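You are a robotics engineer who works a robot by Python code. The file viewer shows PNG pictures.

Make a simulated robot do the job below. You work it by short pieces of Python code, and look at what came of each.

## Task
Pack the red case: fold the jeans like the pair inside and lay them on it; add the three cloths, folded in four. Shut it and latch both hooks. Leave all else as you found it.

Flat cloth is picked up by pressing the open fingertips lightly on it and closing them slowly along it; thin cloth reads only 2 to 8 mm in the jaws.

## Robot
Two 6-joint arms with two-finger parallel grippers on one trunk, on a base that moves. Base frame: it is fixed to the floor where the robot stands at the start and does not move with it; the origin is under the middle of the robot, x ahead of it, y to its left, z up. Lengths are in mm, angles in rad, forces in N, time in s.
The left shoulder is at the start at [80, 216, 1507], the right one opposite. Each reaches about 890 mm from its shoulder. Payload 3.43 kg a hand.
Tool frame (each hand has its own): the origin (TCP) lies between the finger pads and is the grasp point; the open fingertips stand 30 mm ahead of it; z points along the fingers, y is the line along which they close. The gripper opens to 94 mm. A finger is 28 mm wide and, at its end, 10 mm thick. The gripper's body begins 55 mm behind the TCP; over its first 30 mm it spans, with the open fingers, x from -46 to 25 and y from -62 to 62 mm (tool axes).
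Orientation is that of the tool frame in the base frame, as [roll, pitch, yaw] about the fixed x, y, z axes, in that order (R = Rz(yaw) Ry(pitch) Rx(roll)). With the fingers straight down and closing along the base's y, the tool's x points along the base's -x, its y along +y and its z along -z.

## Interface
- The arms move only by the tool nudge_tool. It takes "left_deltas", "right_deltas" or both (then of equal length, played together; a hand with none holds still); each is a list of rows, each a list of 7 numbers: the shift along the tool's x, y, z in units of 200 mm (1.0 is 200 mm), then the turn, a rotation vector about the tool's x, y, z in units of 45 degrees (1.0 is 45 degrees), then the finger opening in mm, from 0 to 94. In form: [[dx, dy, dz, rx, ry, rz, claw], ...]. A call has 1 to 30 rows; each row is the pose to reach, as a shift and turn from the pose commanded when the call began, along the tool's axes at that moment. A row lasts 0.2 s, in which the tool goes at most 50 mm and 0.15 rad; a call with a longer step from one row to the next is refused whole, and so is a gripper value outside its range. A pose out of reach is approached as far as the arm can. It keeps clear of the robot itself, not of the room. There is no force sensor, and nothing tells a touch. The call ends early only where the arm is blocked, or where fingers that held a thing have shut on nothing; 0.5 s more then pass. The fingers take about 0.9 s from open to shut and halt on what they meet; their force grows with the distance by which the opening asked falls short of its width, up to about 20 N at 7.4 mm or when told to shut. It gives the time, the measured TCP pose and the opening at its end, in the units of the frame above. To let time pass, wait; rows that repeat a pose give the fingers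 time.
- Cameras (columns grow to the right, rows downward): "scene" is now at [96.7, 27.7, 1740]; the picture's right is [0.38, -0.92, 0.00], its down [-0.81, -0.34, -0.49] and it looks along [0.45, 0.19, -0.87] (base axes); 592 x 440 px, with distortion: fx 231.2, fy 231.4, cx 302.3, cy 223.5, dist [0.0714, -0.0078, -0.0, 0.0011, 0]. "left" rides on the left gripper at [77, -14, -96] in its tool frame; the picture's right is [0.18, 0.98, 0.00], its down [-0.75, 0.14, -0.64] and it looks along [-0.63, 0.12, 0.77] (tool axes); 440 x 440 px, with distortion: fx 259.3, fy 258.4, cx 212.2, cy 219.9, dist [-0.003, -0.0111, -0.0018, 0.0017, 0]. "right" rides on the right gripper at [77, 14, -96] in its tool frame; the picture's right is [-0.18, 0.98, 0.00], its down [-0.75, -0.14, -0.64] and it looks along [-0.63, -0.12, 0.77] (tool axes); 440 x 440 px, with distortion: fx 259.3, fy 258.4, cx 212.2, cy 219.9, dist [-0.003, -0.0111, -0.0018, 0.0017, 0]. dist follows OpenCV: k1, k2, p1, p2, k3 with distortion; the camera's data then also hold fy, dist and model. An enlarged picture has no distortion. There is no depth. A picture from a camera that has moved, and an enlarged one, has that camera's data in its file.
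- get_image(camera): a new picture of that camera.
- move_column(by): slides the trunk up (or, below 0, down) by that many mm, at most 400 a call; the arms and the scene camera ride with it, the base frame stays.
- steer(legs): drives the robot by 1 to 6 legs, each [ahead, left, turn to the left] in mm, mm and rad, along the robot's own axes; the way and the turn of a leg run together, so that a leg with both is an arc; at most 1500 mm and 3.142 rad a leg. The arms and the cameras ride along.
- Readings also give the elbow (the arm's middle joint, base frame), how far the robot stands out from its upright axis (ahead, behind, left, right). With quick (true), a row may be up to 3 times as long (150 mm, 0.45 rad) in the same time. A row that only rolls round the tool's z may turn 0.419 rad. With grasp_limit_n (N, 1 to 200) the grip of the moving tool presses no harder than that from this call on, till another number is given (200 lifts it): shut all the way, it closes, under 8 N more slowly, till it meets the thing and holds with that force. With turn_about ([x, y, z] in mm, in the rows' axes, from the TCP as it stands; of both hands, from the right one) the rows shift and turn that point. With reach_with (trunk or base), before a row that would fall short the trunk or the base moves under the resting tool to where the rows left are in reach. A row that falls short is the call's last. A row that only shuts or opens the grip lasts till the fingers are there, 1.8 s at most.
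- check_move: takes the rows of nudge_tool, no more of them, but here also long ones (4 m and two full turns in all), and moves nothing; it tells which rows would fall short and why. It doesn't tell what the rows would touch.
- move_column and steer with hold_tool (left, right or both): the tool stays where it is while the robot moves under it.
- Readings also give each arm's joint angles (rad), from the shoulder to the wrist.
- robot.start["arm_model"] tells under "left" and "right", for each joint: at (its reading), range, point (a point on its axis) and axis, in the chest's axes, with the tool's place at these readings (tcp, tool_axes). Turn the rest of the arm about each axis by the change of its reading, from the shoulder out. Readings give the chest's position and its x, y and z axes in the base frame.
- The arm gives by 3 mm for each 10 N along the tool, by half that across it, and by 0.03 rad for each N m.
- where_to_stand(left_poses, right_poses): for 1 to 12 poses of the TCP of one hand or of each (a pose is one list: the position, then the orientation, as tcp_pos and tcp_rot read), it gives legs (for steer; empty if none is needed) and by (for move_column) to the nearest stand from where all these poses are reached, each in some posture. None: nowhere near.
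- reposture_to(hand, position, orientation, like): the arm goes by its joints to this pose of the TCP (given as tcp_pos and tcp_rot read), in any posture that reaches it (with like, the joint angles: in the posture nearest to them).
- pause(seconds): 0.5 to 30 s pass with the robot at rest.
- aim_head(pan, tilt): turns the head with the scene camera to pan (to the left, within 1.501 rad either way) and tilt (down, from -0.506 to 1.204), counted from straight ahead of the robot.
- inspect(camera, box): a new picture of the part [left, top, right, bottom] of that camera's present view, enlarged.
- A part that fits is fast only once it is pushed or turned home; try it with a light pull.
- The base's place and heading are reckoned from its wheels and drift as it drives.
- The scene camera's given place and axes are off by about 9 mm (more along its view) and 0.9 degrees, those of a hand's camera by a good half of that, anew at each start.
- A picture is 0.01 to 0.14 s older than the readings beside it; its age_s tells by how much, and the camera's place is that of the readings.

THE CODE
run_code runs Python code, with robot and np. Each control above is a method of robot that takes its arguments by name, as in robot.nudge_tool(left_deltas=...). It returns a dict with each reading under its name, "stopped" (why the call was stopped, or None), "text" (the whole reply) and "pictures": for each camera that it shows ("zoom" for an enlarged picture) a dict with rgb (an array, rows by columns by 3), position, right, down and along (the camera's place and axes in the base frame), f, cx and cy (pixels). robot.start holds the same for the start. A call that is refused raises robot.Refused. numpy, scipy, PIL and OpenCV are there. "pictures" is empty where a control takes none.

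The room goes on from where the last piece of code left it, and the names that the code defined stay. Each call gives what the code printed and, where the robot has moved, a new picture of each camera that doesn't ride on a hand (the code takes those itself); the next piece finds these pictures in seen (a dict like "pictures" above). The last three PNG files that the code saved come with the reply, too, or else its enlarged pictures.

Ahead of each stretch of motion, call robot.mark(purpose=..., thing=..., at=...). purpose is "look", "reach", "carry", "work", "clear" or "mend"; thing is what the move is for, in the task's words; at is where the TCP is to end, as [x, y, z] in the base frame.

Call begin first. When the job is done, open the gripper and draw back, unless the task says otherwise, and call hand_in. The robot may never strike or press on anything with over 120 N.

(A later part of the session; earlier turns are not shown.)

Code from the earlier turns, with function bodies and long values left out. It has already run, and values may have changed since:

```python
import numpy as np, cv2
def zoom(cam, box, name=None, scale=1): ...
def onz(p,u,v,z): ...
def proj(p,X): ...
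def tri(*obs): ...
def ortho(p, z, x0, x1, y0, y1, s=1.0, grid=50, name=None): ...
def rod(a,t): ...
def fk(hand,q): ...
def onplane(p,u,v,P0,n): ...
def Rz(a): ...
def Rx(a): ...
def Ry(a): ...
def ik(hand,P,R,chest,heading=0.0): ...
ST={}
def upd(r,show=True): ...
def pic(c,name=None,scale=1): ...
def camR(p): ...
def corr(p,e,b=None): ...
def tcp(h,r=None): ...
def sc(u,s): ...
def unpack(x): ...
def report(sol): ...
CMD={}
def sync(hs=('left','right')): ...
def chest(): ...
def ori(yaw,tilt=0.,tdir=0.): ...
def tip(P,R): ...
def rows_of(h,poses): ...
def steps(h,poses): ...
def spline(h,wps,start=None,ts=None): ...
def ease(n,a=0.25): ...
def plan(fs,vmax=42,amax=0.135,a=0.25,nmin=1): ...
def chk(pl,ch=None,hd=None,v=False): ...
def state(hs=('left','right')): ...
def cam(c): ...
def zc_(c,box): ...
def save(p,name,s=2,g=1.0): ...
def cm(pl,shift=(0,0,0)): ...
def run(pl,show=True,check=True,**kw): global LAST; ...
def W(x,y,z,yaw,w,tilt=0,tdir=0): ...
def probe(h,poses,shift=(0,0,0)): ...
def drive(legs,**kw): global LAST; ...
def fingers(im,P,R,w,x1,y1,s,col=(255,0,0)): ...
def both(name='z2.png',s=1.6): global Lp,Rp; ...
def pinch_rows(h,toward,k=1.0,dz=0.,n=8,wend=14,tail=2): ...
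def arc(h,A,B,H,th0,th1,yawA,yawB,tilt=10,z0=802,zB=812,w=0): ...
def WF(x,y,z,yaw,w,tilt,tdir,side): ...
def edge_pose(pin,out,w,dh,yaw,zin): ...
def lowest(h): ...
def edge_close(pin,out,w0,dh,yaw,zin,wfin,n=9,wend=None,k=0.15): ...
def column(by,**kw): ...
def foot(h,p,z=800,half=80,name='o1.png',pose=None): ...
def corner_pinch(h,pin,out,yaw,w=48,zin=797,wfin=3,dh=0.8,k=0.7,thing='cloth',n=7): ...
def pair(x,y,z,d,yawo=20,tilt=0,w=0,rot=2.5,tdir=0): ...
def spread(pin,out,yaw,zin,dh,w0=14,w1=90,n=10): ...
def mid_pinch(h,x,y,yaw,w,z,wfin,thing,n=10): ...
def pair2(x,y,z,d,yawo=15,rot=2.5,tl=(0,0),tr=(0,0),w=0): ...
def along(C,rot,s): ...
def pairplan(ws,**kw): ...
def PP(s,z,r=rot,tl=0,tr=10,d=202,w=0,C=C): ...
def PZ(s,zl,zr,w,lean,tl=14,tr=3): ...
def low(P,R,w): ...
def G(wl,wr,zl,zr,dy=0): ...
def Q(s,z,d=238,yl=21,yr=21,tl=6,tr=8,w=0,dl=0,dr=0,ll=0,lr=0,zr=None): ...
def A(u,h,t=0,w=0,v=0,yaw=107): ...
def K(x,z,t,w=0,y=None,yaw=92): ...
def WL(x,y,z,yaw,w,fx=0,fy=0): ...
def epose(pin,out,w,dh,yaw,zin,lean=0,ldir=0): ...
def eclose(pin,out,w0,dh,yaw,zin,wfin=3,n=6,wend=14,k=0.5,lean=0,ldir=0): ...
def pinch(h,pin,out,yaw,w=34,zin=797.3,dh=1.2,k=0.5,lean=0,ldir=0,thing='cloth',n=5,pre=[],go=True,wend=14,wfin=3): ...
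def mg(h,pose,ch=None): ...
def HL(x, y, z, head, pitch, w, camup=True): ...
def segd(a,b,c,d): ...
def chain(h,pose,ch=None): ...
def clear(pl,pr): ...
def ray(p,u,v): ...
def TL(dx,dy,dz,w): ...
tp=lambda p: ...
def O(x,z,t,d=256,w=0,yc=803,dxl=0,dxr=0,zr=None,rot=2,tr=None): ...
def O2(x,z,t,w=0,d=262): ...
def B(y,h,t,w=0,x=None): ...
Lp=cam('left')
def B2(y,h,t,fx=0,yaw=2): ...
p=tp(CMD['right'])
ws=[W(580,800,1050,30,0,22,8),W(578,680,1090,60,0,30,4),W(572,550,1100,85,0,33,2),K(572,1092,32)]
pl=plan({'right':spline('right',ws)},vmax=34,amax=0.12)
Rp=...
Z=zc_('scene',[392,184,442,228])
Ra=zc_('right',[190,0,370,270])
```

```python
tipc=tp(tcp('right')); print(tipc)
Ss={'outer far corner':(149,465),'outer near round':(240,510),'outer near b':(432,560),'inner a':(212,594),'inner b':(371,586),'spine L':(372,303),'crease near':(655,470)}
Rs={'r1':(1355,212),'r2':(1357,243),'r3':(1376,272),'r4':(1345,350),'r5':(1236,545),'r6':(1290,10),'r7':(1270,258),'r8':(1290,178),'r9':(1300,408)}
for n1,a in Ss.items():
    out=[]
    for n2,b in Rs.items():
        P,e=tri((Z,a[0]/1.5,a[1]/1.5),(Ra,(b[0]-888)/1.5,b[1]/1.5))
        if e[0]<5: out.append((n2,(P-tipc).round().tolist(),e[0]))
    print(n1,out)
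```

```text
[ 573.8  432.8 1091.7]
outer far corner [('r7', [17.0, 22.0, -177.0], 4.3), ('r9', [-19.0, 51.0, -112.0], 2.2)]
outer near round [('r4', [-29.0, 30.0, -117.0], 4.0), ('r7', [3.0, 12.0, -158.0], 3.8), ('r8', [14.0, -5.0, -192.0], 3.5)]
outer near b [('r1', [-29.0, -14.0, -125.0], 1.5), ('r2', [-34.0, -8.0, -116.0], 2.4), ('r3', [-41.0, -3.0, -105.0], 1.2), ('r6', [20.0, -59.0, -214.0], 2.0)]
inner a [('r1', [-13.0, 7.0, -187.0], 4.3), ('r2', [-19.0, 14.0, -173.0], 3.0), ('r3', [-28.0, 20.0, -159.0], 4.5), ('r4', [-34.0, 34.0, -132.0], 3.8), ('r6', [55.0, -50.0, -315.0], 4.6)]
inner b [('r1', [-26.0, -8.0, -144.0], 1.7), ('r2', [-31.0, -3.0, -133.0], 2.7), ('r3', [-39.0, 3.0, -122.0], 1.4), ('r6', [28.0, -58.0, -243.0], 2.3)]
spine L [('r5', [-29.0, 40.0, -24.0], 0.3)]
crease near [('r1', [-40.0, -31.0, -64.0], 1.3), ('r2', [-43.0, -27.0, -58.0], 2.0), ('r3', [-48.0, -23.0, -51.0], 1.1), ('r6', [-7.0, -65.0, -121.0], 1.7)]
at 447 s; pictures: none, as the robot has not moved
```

```python
c0,h0=chest()
pr=W(650,770,1020,0,0,22,0); plf=HL(505,772,962,0,12,70,False)
ws=[{'right':W(590,570,1098,65,0,33,2),'left':W(480,1080,965,-65,40,32,0)},{'right':W(630,700,1070,25,0,28,2),'left':W(495,920,962,-25,56,62,-4)},{'right':pr,'left':plf}]
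pl=pairplan(ws,vmax=34,amax=0.13); chk(pl); print([clear(a,b)[0] for a,b in zip(pl['left'],pl['right'])]); print(clear(HL(610,772,945,0,12,70,False),pr))
robot.mark(purpose='mend',thing='orange cloth',at=list(plf[0]))
if cm(pl):
    run(pl); robot.pause(seconds=0.5)
    both(); Z=zc_('scene',[260,170,350,250]); save(Z,'z.png',1.5)
```

```text
left n 20 min margin 0.3 at 0 max dq 0.45 min elbow z 1077 q end [-1.01, -0.22, 0.0, 1.69, -1.39, -0.97, 1.55]
right n 20 min margin 0.15 at 0 max dq 0.17 min elbow z 1085 q end [-0.42, 0.39, 0.0, 1.67, -0.17, -1.71, 0.4]
[432, 432, 432, 432, 431, 429, 426, 425, 425, 405, 371, 337, 304, 273, 132, 127, 120, 112, 105, 100]
(83, np.float64(-0.52), np.float64(0.29), np.float64(0.4))
check: every row is in reach
left tcp [474.1 771.7 967. ] err [-1.6 -0.3 -1.2] rot err 0.006 w 69.2 t 451.9
right tcp [ 639.1  770.2 1047.8] err [ 0.3  0.2 -0. ] rot err 0.006 w 1.9 t 451.9
at 453 s; pictures: scene, z2.png, z.png
```

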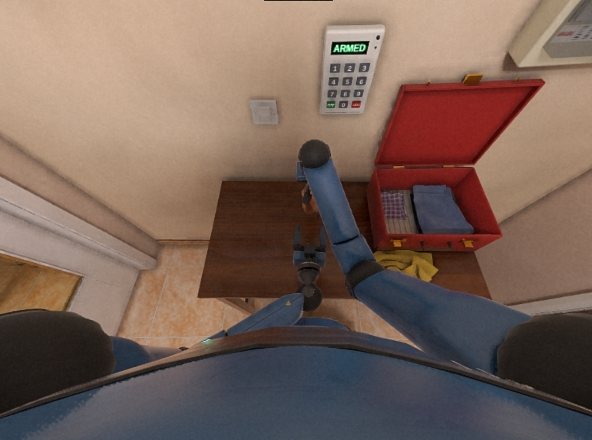

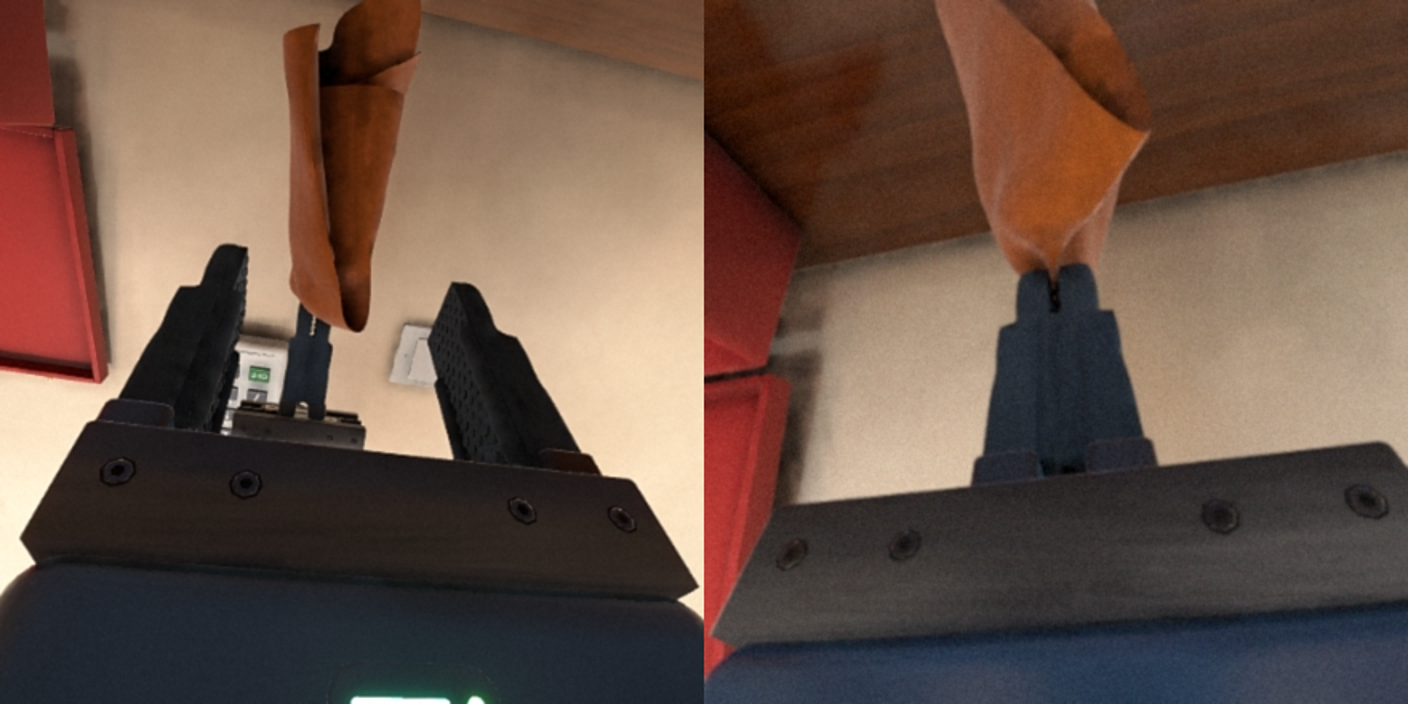

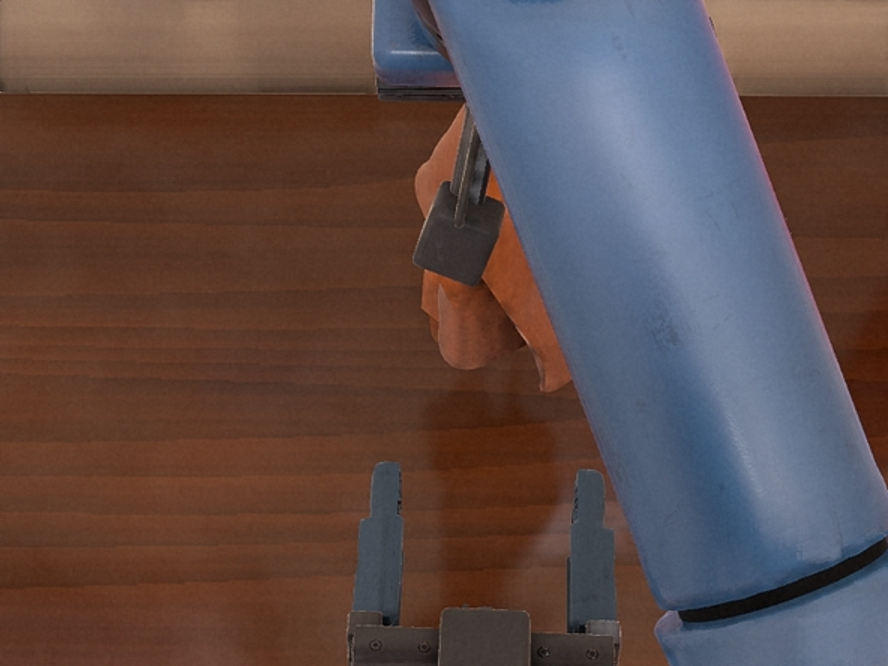

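```python
PL,RL=tcp('left'); tl_=PL+30*RL[:,2]; print(tl_,tp(tcp('right')))
for nm,a,b in (('center',(Lp,357/1.6,329/1.6),(Rp,(1149-704)/1.6,132/1.6)),('lowR',(Lp,320/1.6,25/1.6),(Z,543/1.5,388/1.5)),('lowR2',(Lp,285/1.6,38/1.6),(Z,570/1.5,383/1.5)),('lowL',(Lp,385/1.6,86/1.6),(Z,460/1.5,367/1.5)),('lowL2',(Lp,404/1.6,95/1.6),(Z,441/1.5,350/1.5))):
    P,e=tri(a,b); print(nm,P.round(),e,(RL.T@(P-tl_)).round())
save(zc_('left',[130,0,350,220]),'z3.png',1.8)
```

```text
[503.5 771.6 960.8] [ 650.3  770.2 1020. ]
center [ 599.  796. 1013.] [2.0, 2.0] [-71.  25.  83.]
lowR [603. 746. 867.] [1.7, 1.7] [ 72. -25. 117.]
lowR2 [602. 733. 874.] [0.3, 0.3] [ 64. -39. 114.]
lowL [603. 784. 884.] [0.6, 0.6] [ 54.  12. 113.]
lowL2 [610. 794. 886.] [0.5, 0.5] [ 51.  22. 120.]
at 453 s; pictures: z3.png
```

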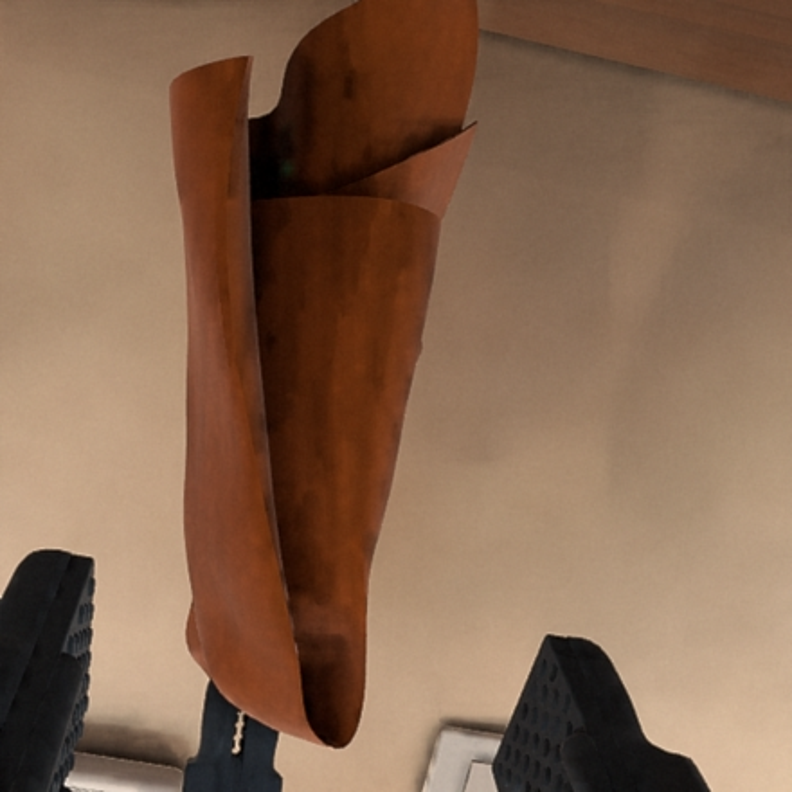

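```python
pl=plan({'left':spline('left',[HL(570,775,950,0,6,70,False),HL(622,776,944,0,4,70,False)])},vmax=24)
for w in (54,40,26,14,0,0,0): pl['left'].append(HL(623,777,944,0,4,w,False))
robot.mark(purpose='reach',thing='orange cloth',at=list(pl['left'][-1][0]))
if cm(pl):
    run(pl); both(); save(zc_('scene',[270,170,340,240]),'z.png',1.5)
```

```text
check: every row is in reach
left tcp [592.2 776.4 945.3] err [-0.9 -0.6 -0.8] rot err 0.005 w 6.8 t 461.0
at 461 s; pictures: scene, z2.png, z.png
```

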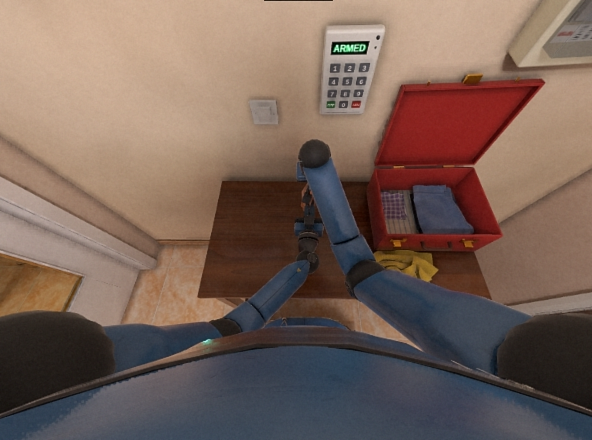

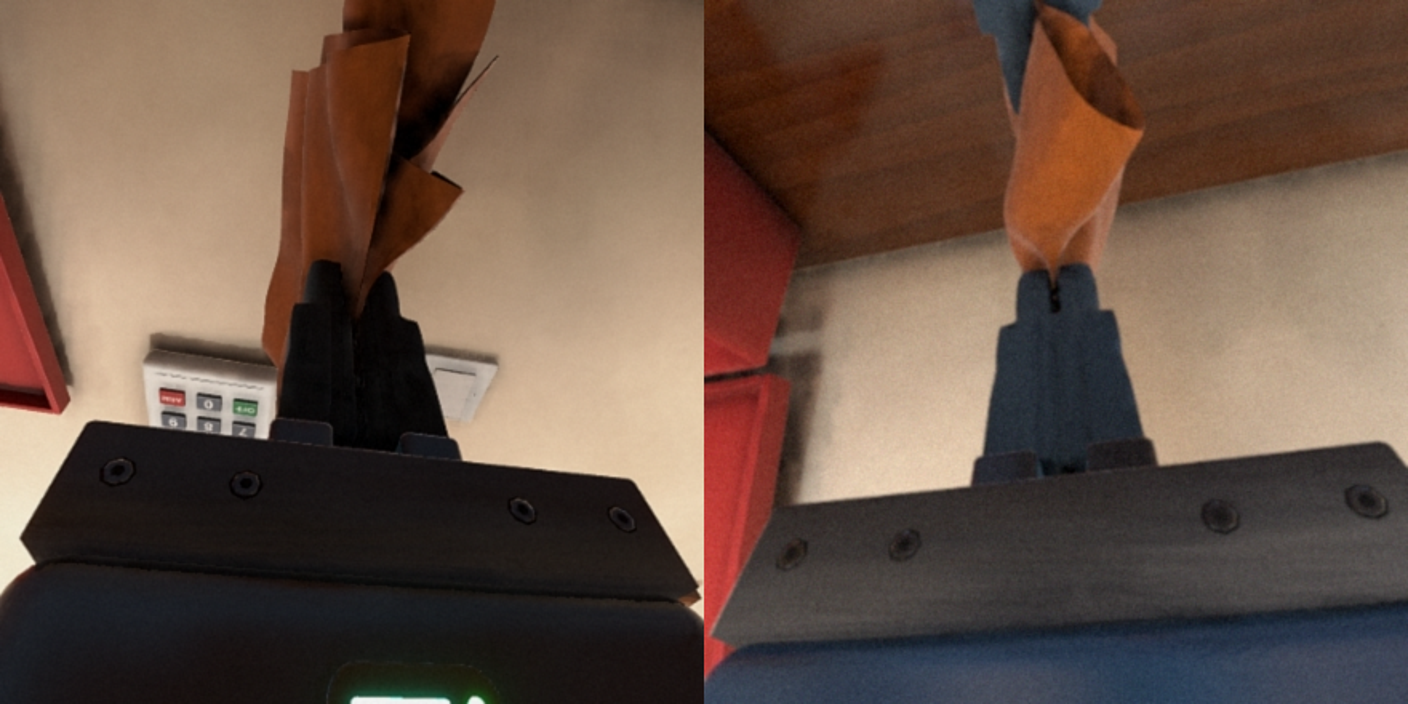

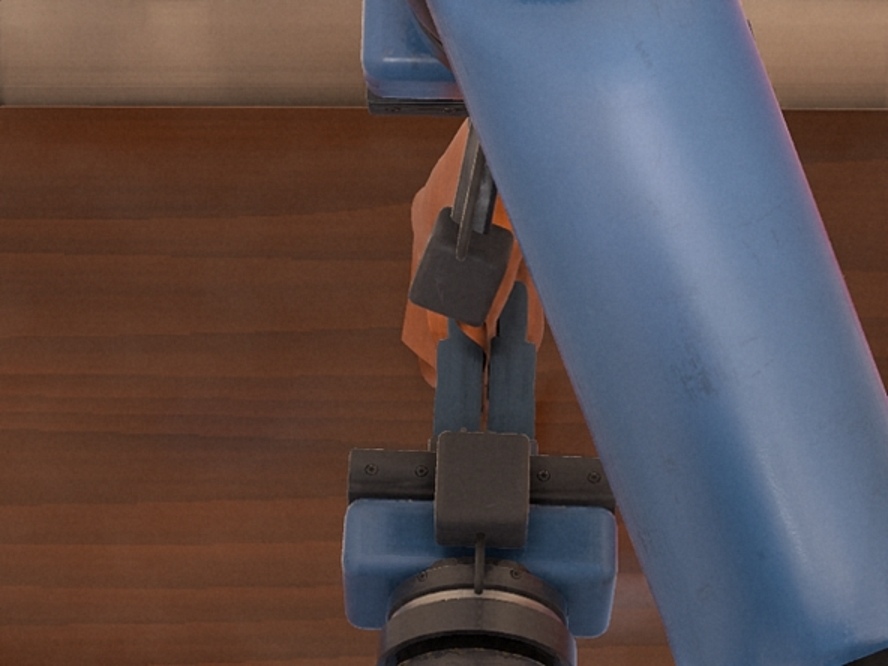

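```python
def LH(z,w=0): return HL(623,777,z,0,4,w,False)
pl={'left':[LH(z) for z in (952,968,984,990,990)],'right':[W(650,770,z+76,0,w,t,0) for z,w,t in ((952,0,23),(968,0,25),(984,12,27),(990,30,28),(996,36,28))]}
ws=[{'left':W(623,785,995,0,0,72,0),'right':W(655,730,1110,0,40,32,0)},{'left':W(615,810,1005,8,0,42,0),'right':W(600,600,1110,0,40,34,0)},{'left':W(600,830,1020,50,0,24,0),'right':W(500,500,1060,0,40,32,-5)},{'left':W(590,830,1030,90,0,24,0),'right':W(440,460,1010,0,40,30,-10)}]
start={h:pl[h][-1] for h in pl}
fs={h:spline(h,[w[h] for w in ws],start=start[h],ts=[0.14,0.42,0.72,1]) for h in pl}
n=22
for h in pl: pl[h]+=[fs[h](s) for s in np.interp(np.arange(1,n+1),[0,1,n-2,n-1,n],[0,0.03,0.94,0.98,1])]
for h in pl: print(steps(h,pl[h]))
chk(pl)
def chain(h,pose,ch=None):
    ch=c0 if ch is None else ch
    s=[t for t in ik(h,pose[0],pose[1],ch,h0) if t[0][3]>0 and t[0][5]<0] or ik(h,pose[0],pose[1],ch,h0)
    if not s: return None
    b=max(s,key=lambda t:t[1])
    sh=ch+Rz(h0)@np.array([80,216 if h=='left' else -216,7.]); return [sh,np.array(b[2]),pose[0]-235*pose[1][:,2],pose[0]],b
print([clear(a,b)[0] for a,b in zip(pl['left'],pl['right'])])
cam_=lambda p:p[0]+p[1]@np.array([77,14,-96.])
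print([round(segd(cam_(b),cam_(b),a[0],a[0]-235*a[1][:,2])) for a,b in zip(pl['left'],pl['right'])])
cm(pl)
```

```text
(np.float64(16.0), 0.12687581065733927)
(np.float64(27.27163125298221), 0.03490658503988661)
left n 27 min margin 0.23 at 25 max dq 0.21 min elbow z 1078 q end [-0.45, 0.23, 0.0, 1.93, -0.17, -1.78, 1.92]
right n 27 min margin 0.1 at 21 max dq 0.06 min elbow z 1077 q end [0.46, -0.36, 0.0, 2.45, 0.12, -1.58, -0.39]
[111, 111, 110, 109, 115, 124, 138, 148, 152, 160, 170, 184, 200, 217, 233, 247, 264, 285, 307, 329, 344, 355, 365, 374, 381, 386, 387]
[155, 151, 146, 144, 150, 152, 154, 150, 141, 137, 140, 151, 170, 193, 213, 236, 263, 292, 320, 345, 362, 376, 388, 400, 409, 416, 419]
check: every row is in reach
at 461 s; pictures: scene
```

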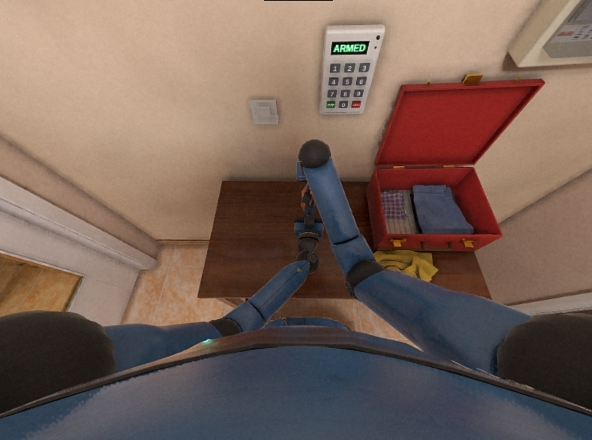

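```python
robot.mark(purpose='carry',thing='orange cloth',at=list(pl['left'][-1][0]))
run(pl,check=False); robot.pause(seconds=0.5)
both(); save(zc_('scene',[240,160,340,250]),'z.png',1.8)
```

```text
left tcp [ 576.8  829.1 1056.5] err [-1.  -0.9 -0.9] rot err 0.009 w 6.8 t 466.7
right tcp [ 426.8  462.5 1036.4] err [ 1.6 -0.1  0.4] rot err 0.009 w 38.8 t 466.7
at 467 s; pictures: scene, z2.png, z.png
```

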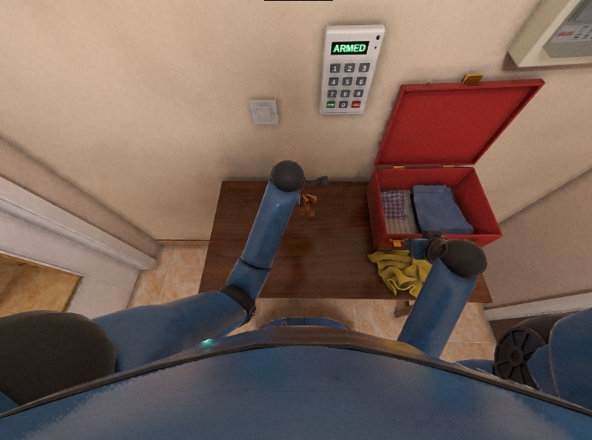

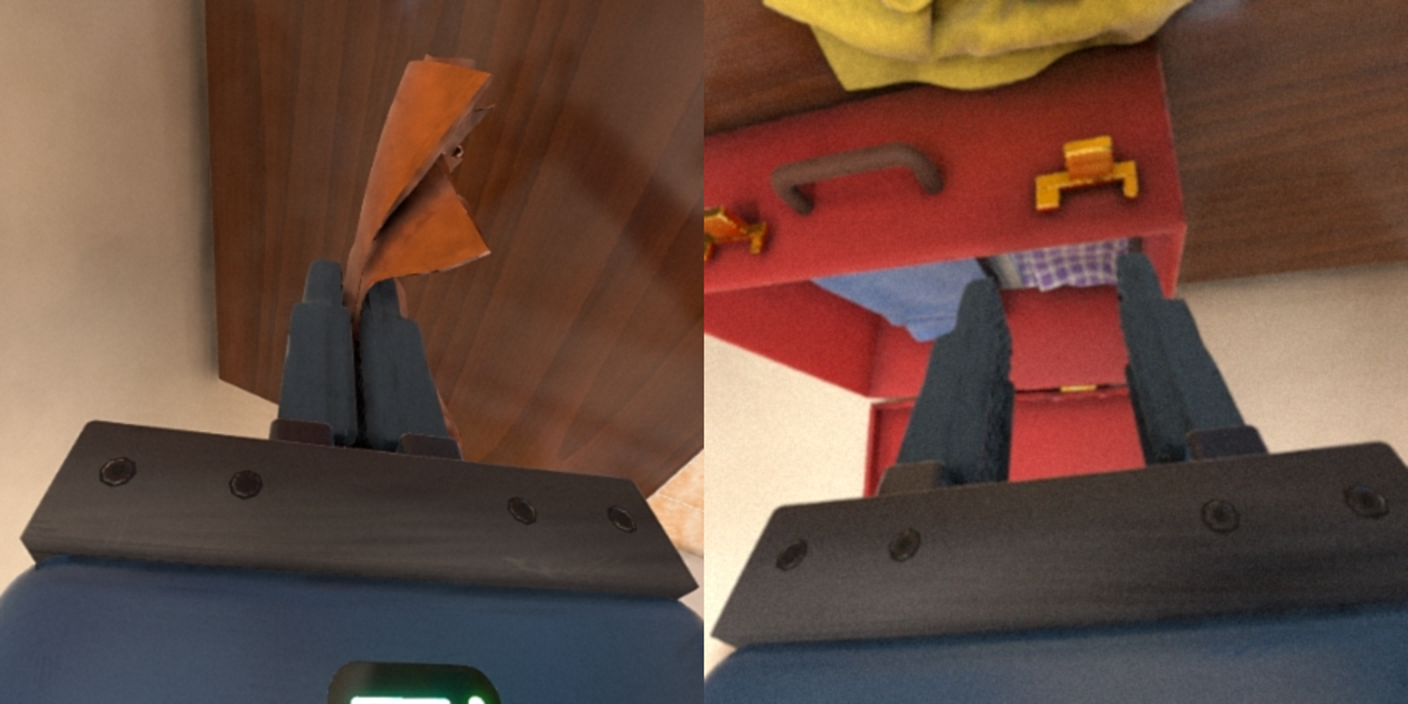

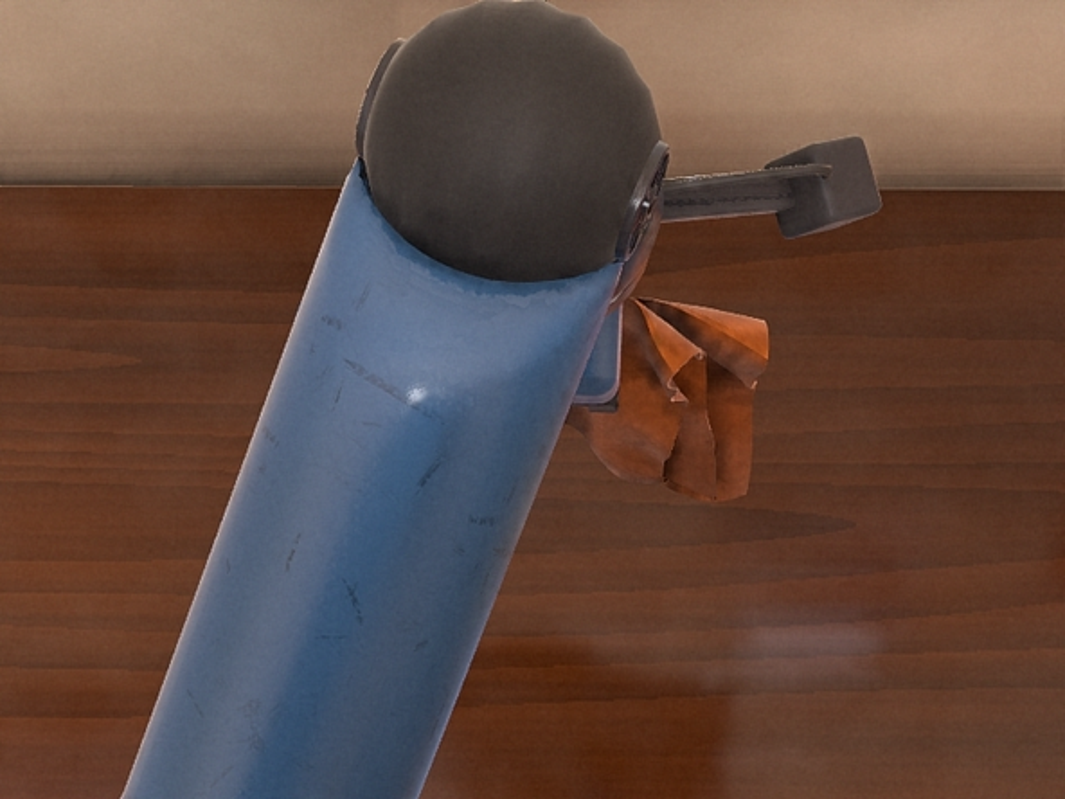

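```python
Z=zc_('scene',[288,186,326,222]); La=zc_('left',[190,20,340,200]); save(np.hstack([Z['rgb'][:440],La['rgb']]),'z.png',1.6)
```

```text
at 467 s; pictures: z.png
```

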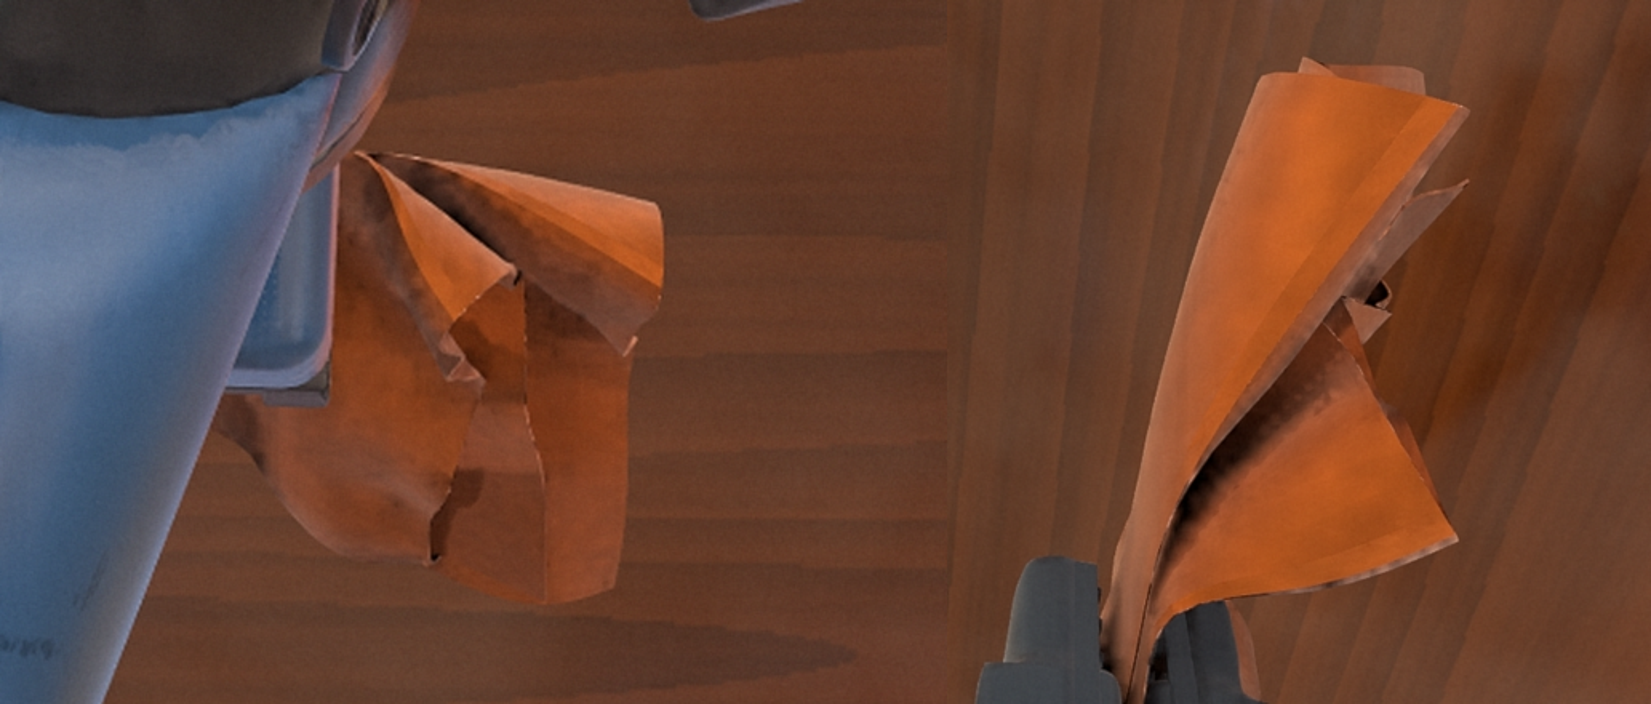

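```python
S=cam('scene'); save(S,'s.png',2); both(); state(); print(chest())
```

```text
left tcp [ 576.8  829.1 1056.5] err [-1.  -0.9 -0.9] rot err 0.009 w 6.8 t 466.7
right tcp [ 426.8  462.5 1036.4] err [ 1.6 -0.1  0.4] rot err 0.009 w 38.8 t 466.7
(array([  52.9,  775.3, 1440.9]), 0.03600604505890435)
at 467 s; pictures: s.png, z2.png
```

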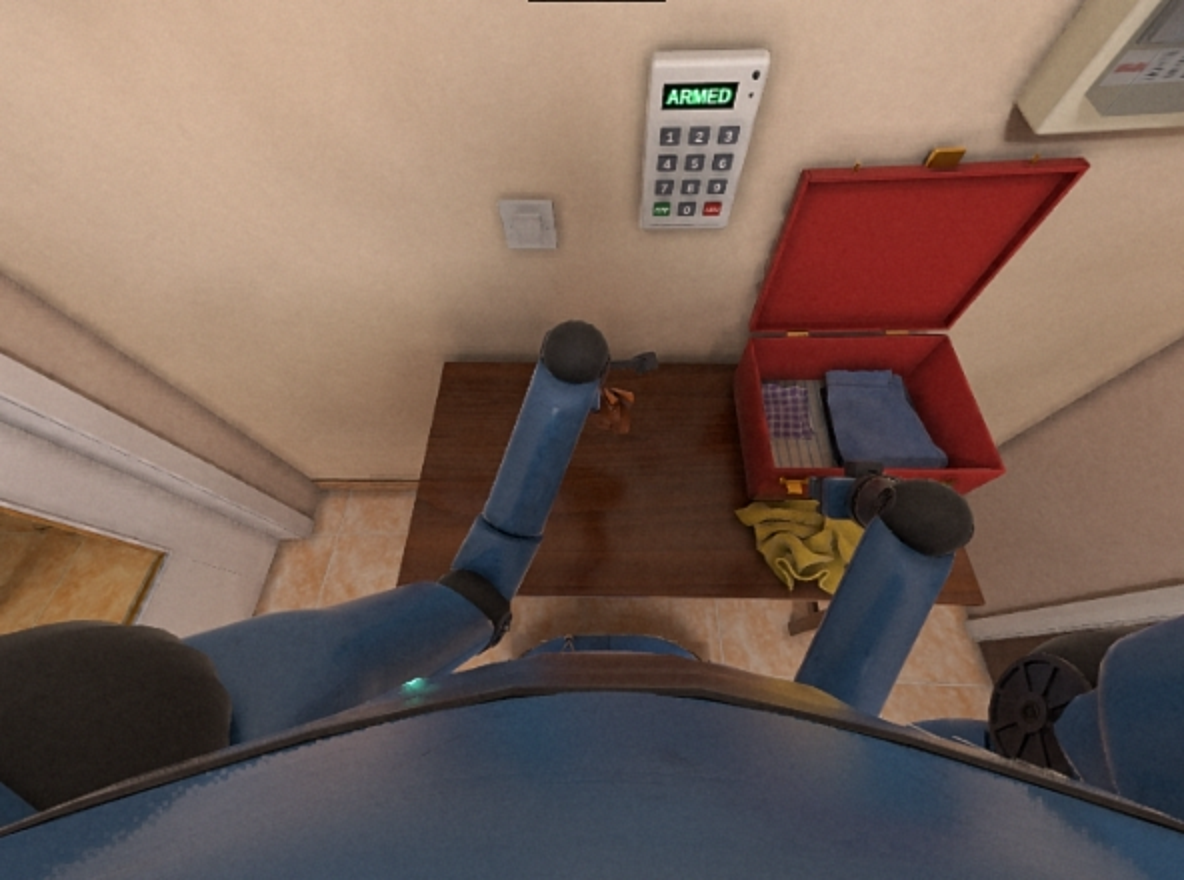

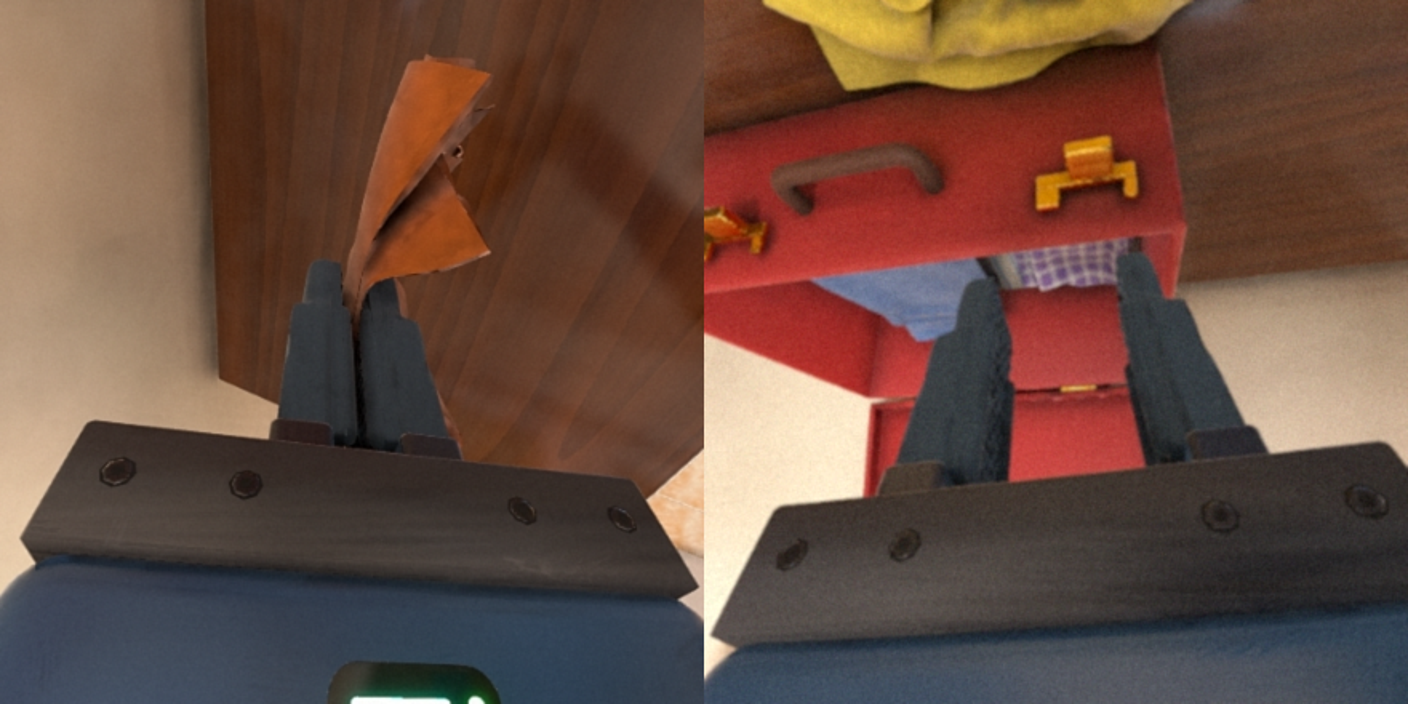

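```python
print({k:ST[k] for k in ST if 'elbow' in k or 'stand' in k or 'heading' in k})
c0,h0=chest()
pl=plan({'left':spline('left',[W(585,818,1102,92,0,26,2)])},vmax=25)
chk(pl)
robot.mark(purpose='carry',thing='orange cloth',at=[572,437,1128])
run(pl)
drive([[-20,-380,0]])
S=cam('scene'); save(S,'s.png',2); both()
```

```text
{'left_elbow': [234.1, 945.0, 1097.0], 'right_elbow': [58.0, 600.0, 1088.0], 'robot x, y, heading': [55.7, 781.0, 0.037], 'stands out': [550.0, 370.0, 380.0, 380.0]}
left n 4 min margin 0.05 at 3 max dq 0.06 min elbow z 1099 q end [-0.5, 0.33, 0.0, 2.04, -0.23, -1.96, 1.94]
left tcp [ 571.1  816.4 1128.5] err [-0.8 -1.1 -0.5] rot err 0.008 w 6.8 t 468.7
t 472.1 stopped: None
  left [565.6, 430.8, 1128.4] [-2.69, 0.009, -1.55] w 6.8 q [-0.506, 0.33, 0.0, 2.044, -0.237, -1.963, 1.936]
  right [417.6, 78.4, 1035.9] [-3.046, 0.515, -3.124] w 38.8 q [0.461, -0.354, 0.0, 2.443, 0.129, -1.581, -0.394]
  base [48.2, 396.0, 0.027] chest [47.2, 395.5, 1440.9]
at 473 s; pictures: scene, s.png, z2.png
```

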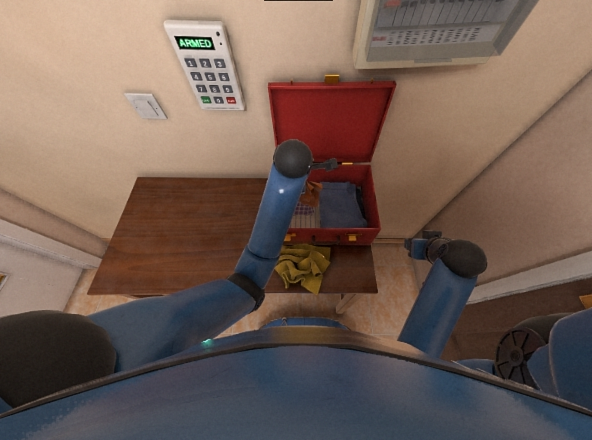

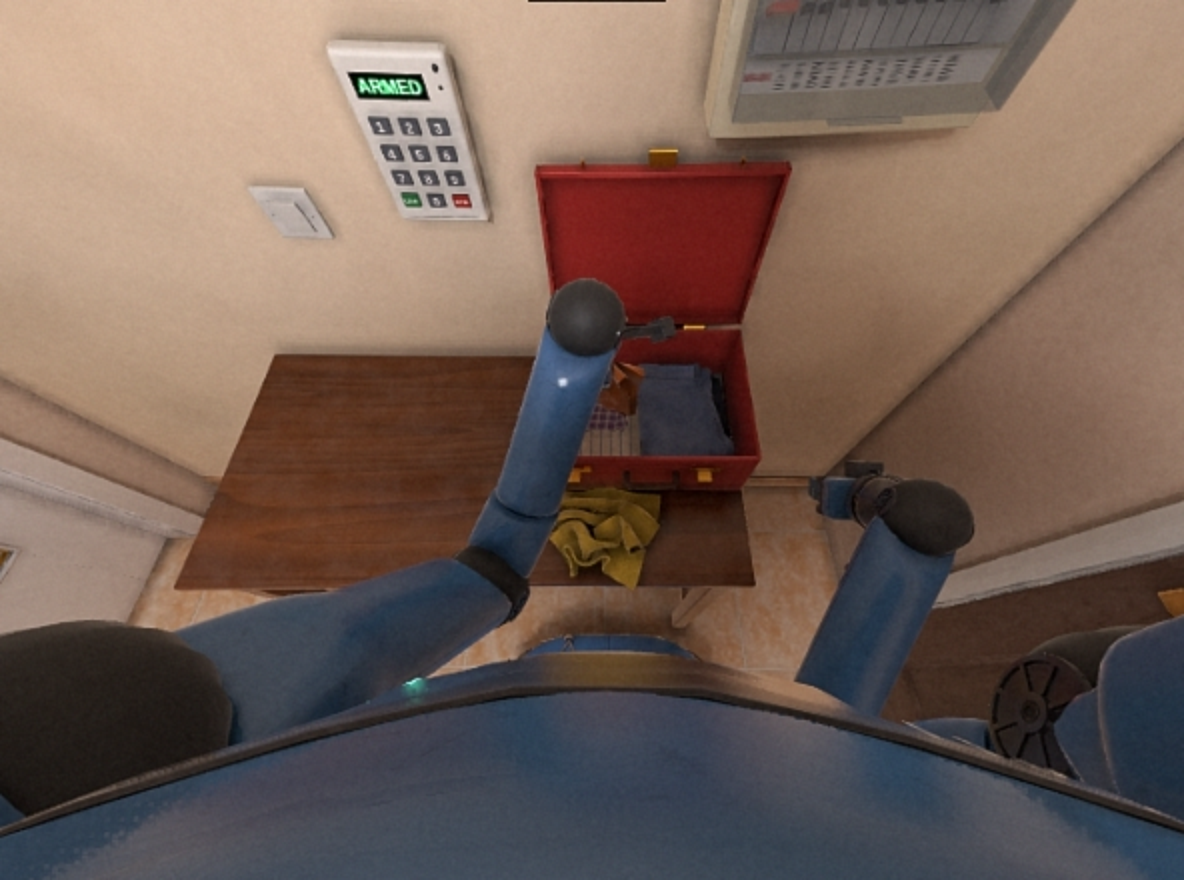

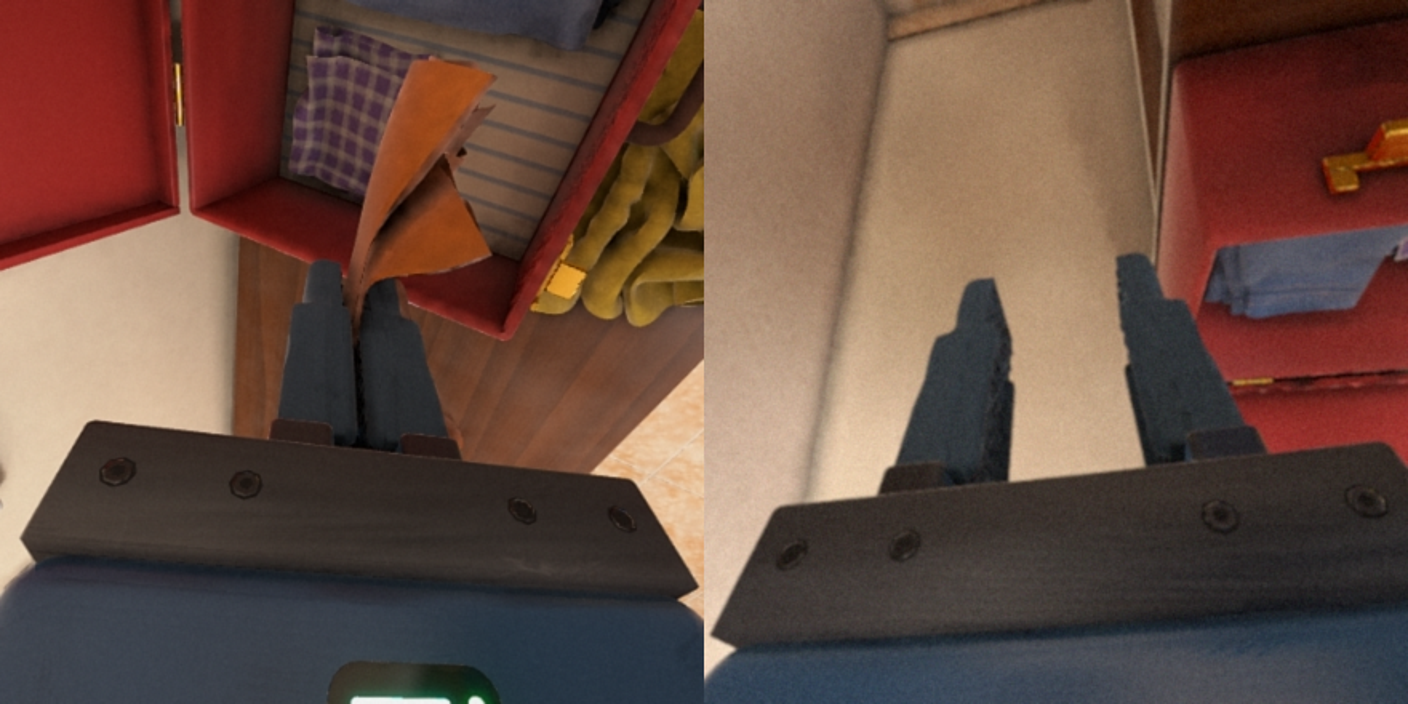

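```python
Z=zc_('scene',[255,140,395,300]); save(Z,'z.png',2)
a=ortho(Lp,936,450,850,250,650,2.0,50); b=ortho(Lp,805,450,850,250,650,2.0,50)
save(np.hstack([a,b]),'o1.png',1)
a=ortho(Z,936,450,850,100,600,1.6,50); save(a,'o2.png',1)
print(Z['rgb'].shape)
```

```text
(444, 592, 3)
at 473 s; pictures: z.png, o1.png, o2.png
```

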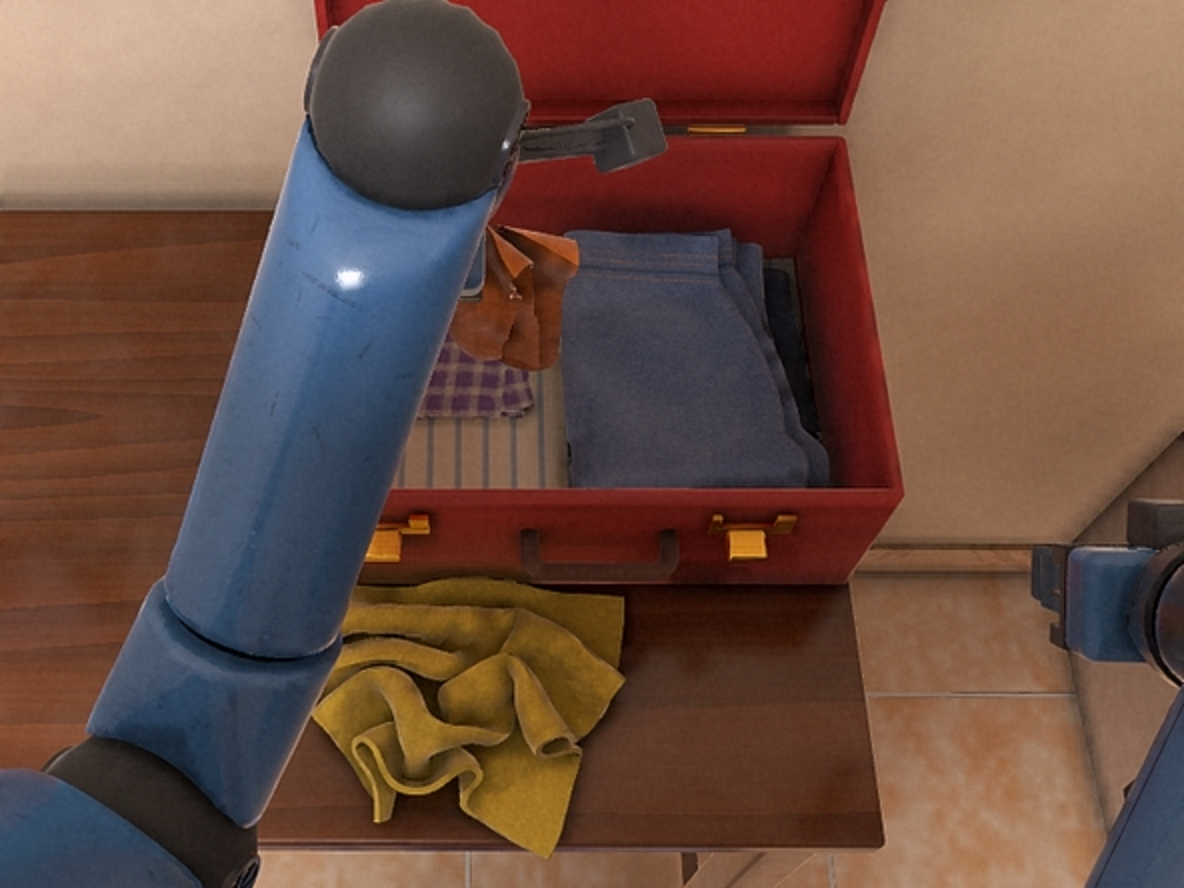

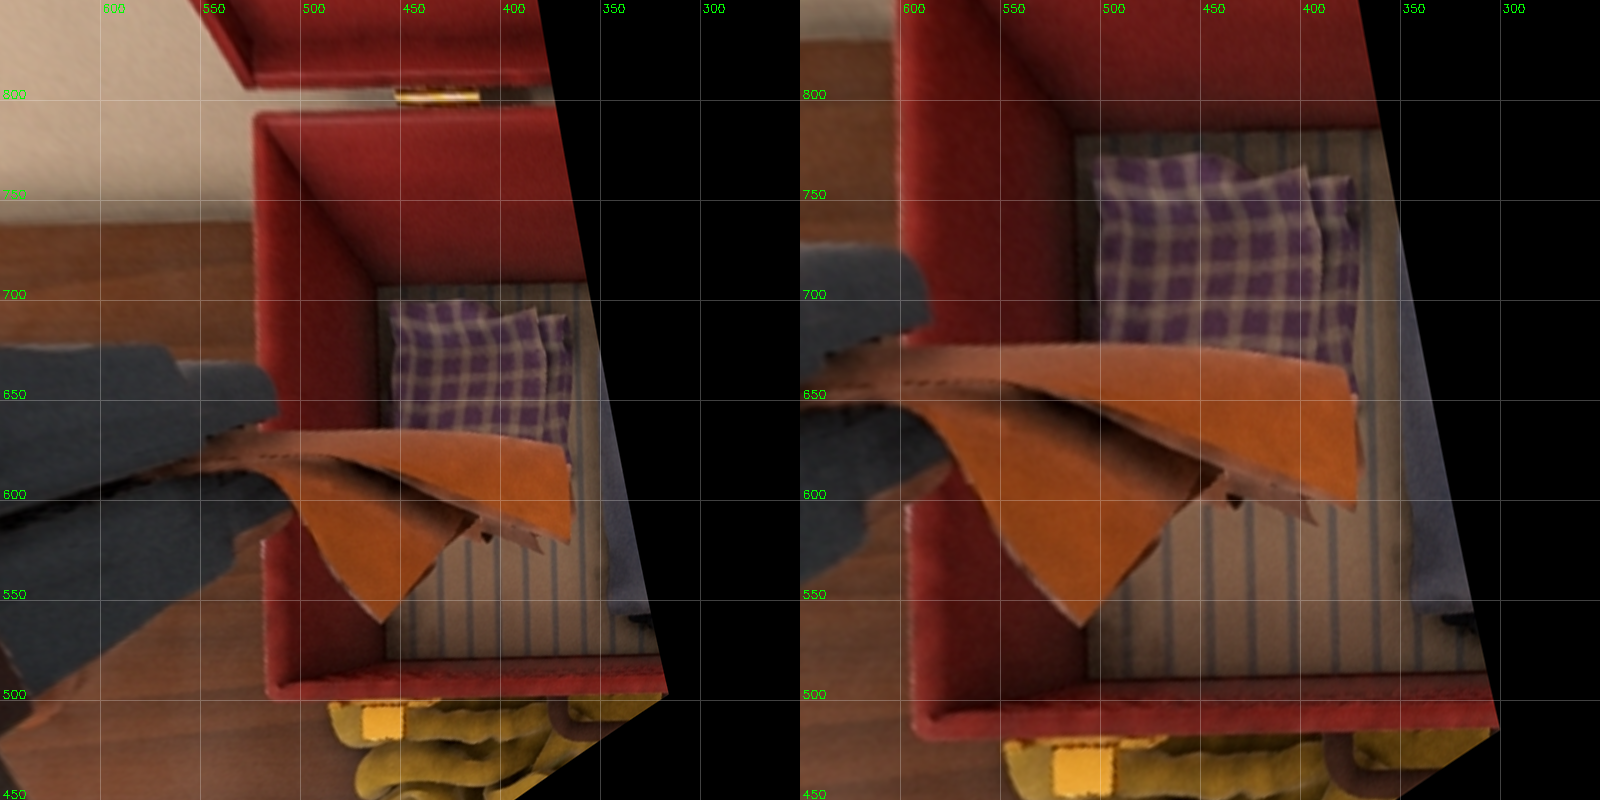

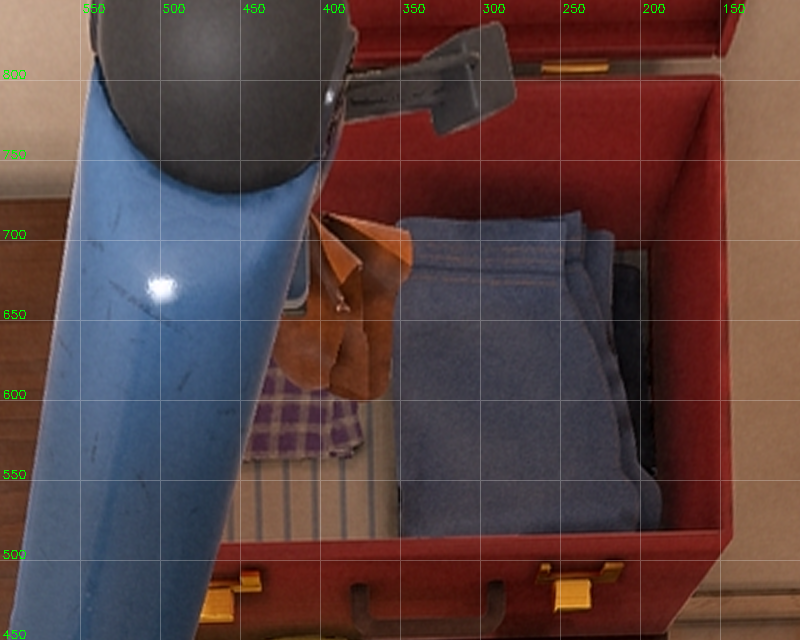

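```python
robot.mark(purpose='carry',thing='orange cloth',at=[566,431,1028])
column(-100)
c0,h0=chest()
Z=zc_('scene',[270,150,380,270]); save(Z,'z.png',2); both()
path=[K(562,968,21,y=430),K(577,936,18,y=430),K(626,905,13,y=431),K(676,862,8,y=432),K(707,830,5,y=433)]
pl=plan({'left':spline('left',path)},vmax=16); chk(pl,v=True)
```

```text
t 474.4 stopped: None
  left [565.8, 431.2, 1028.7] [-2.688, 0.007, -1.55] w 6.8 q [-0.508, 0.33, 0.0, 2.044, -0.237, -1.963, 1.937]
  right [417.8, 78.8, 936.7] [-3.046, 0.517, -3.122] w 38.8 q [0.463, -0.353, 0.0, 2.445, 0.129, -1.583, -0.394]
  base [48.2, 396.1, 0.027] chest [47.4, 396.5, 1341.1]
left n 20 min margin 0.04 at 0 max dq 0.11 min elbow z 1004 q end [-0.34, 0.76, 0.0, 0.81, -0.03, -1.48, 1.92]
[0.04, 0.04, 0.04, 0.04, 0.06, 0.09, 0.11, 0.13, 0.15, 0.18, 0.2, 0.23, 0.27, 0.3, 0.34, 0.39, 0.44, 0.48, 0.51, 0.53]
at 475 s; pictures: scene, z.png, z2.png
```

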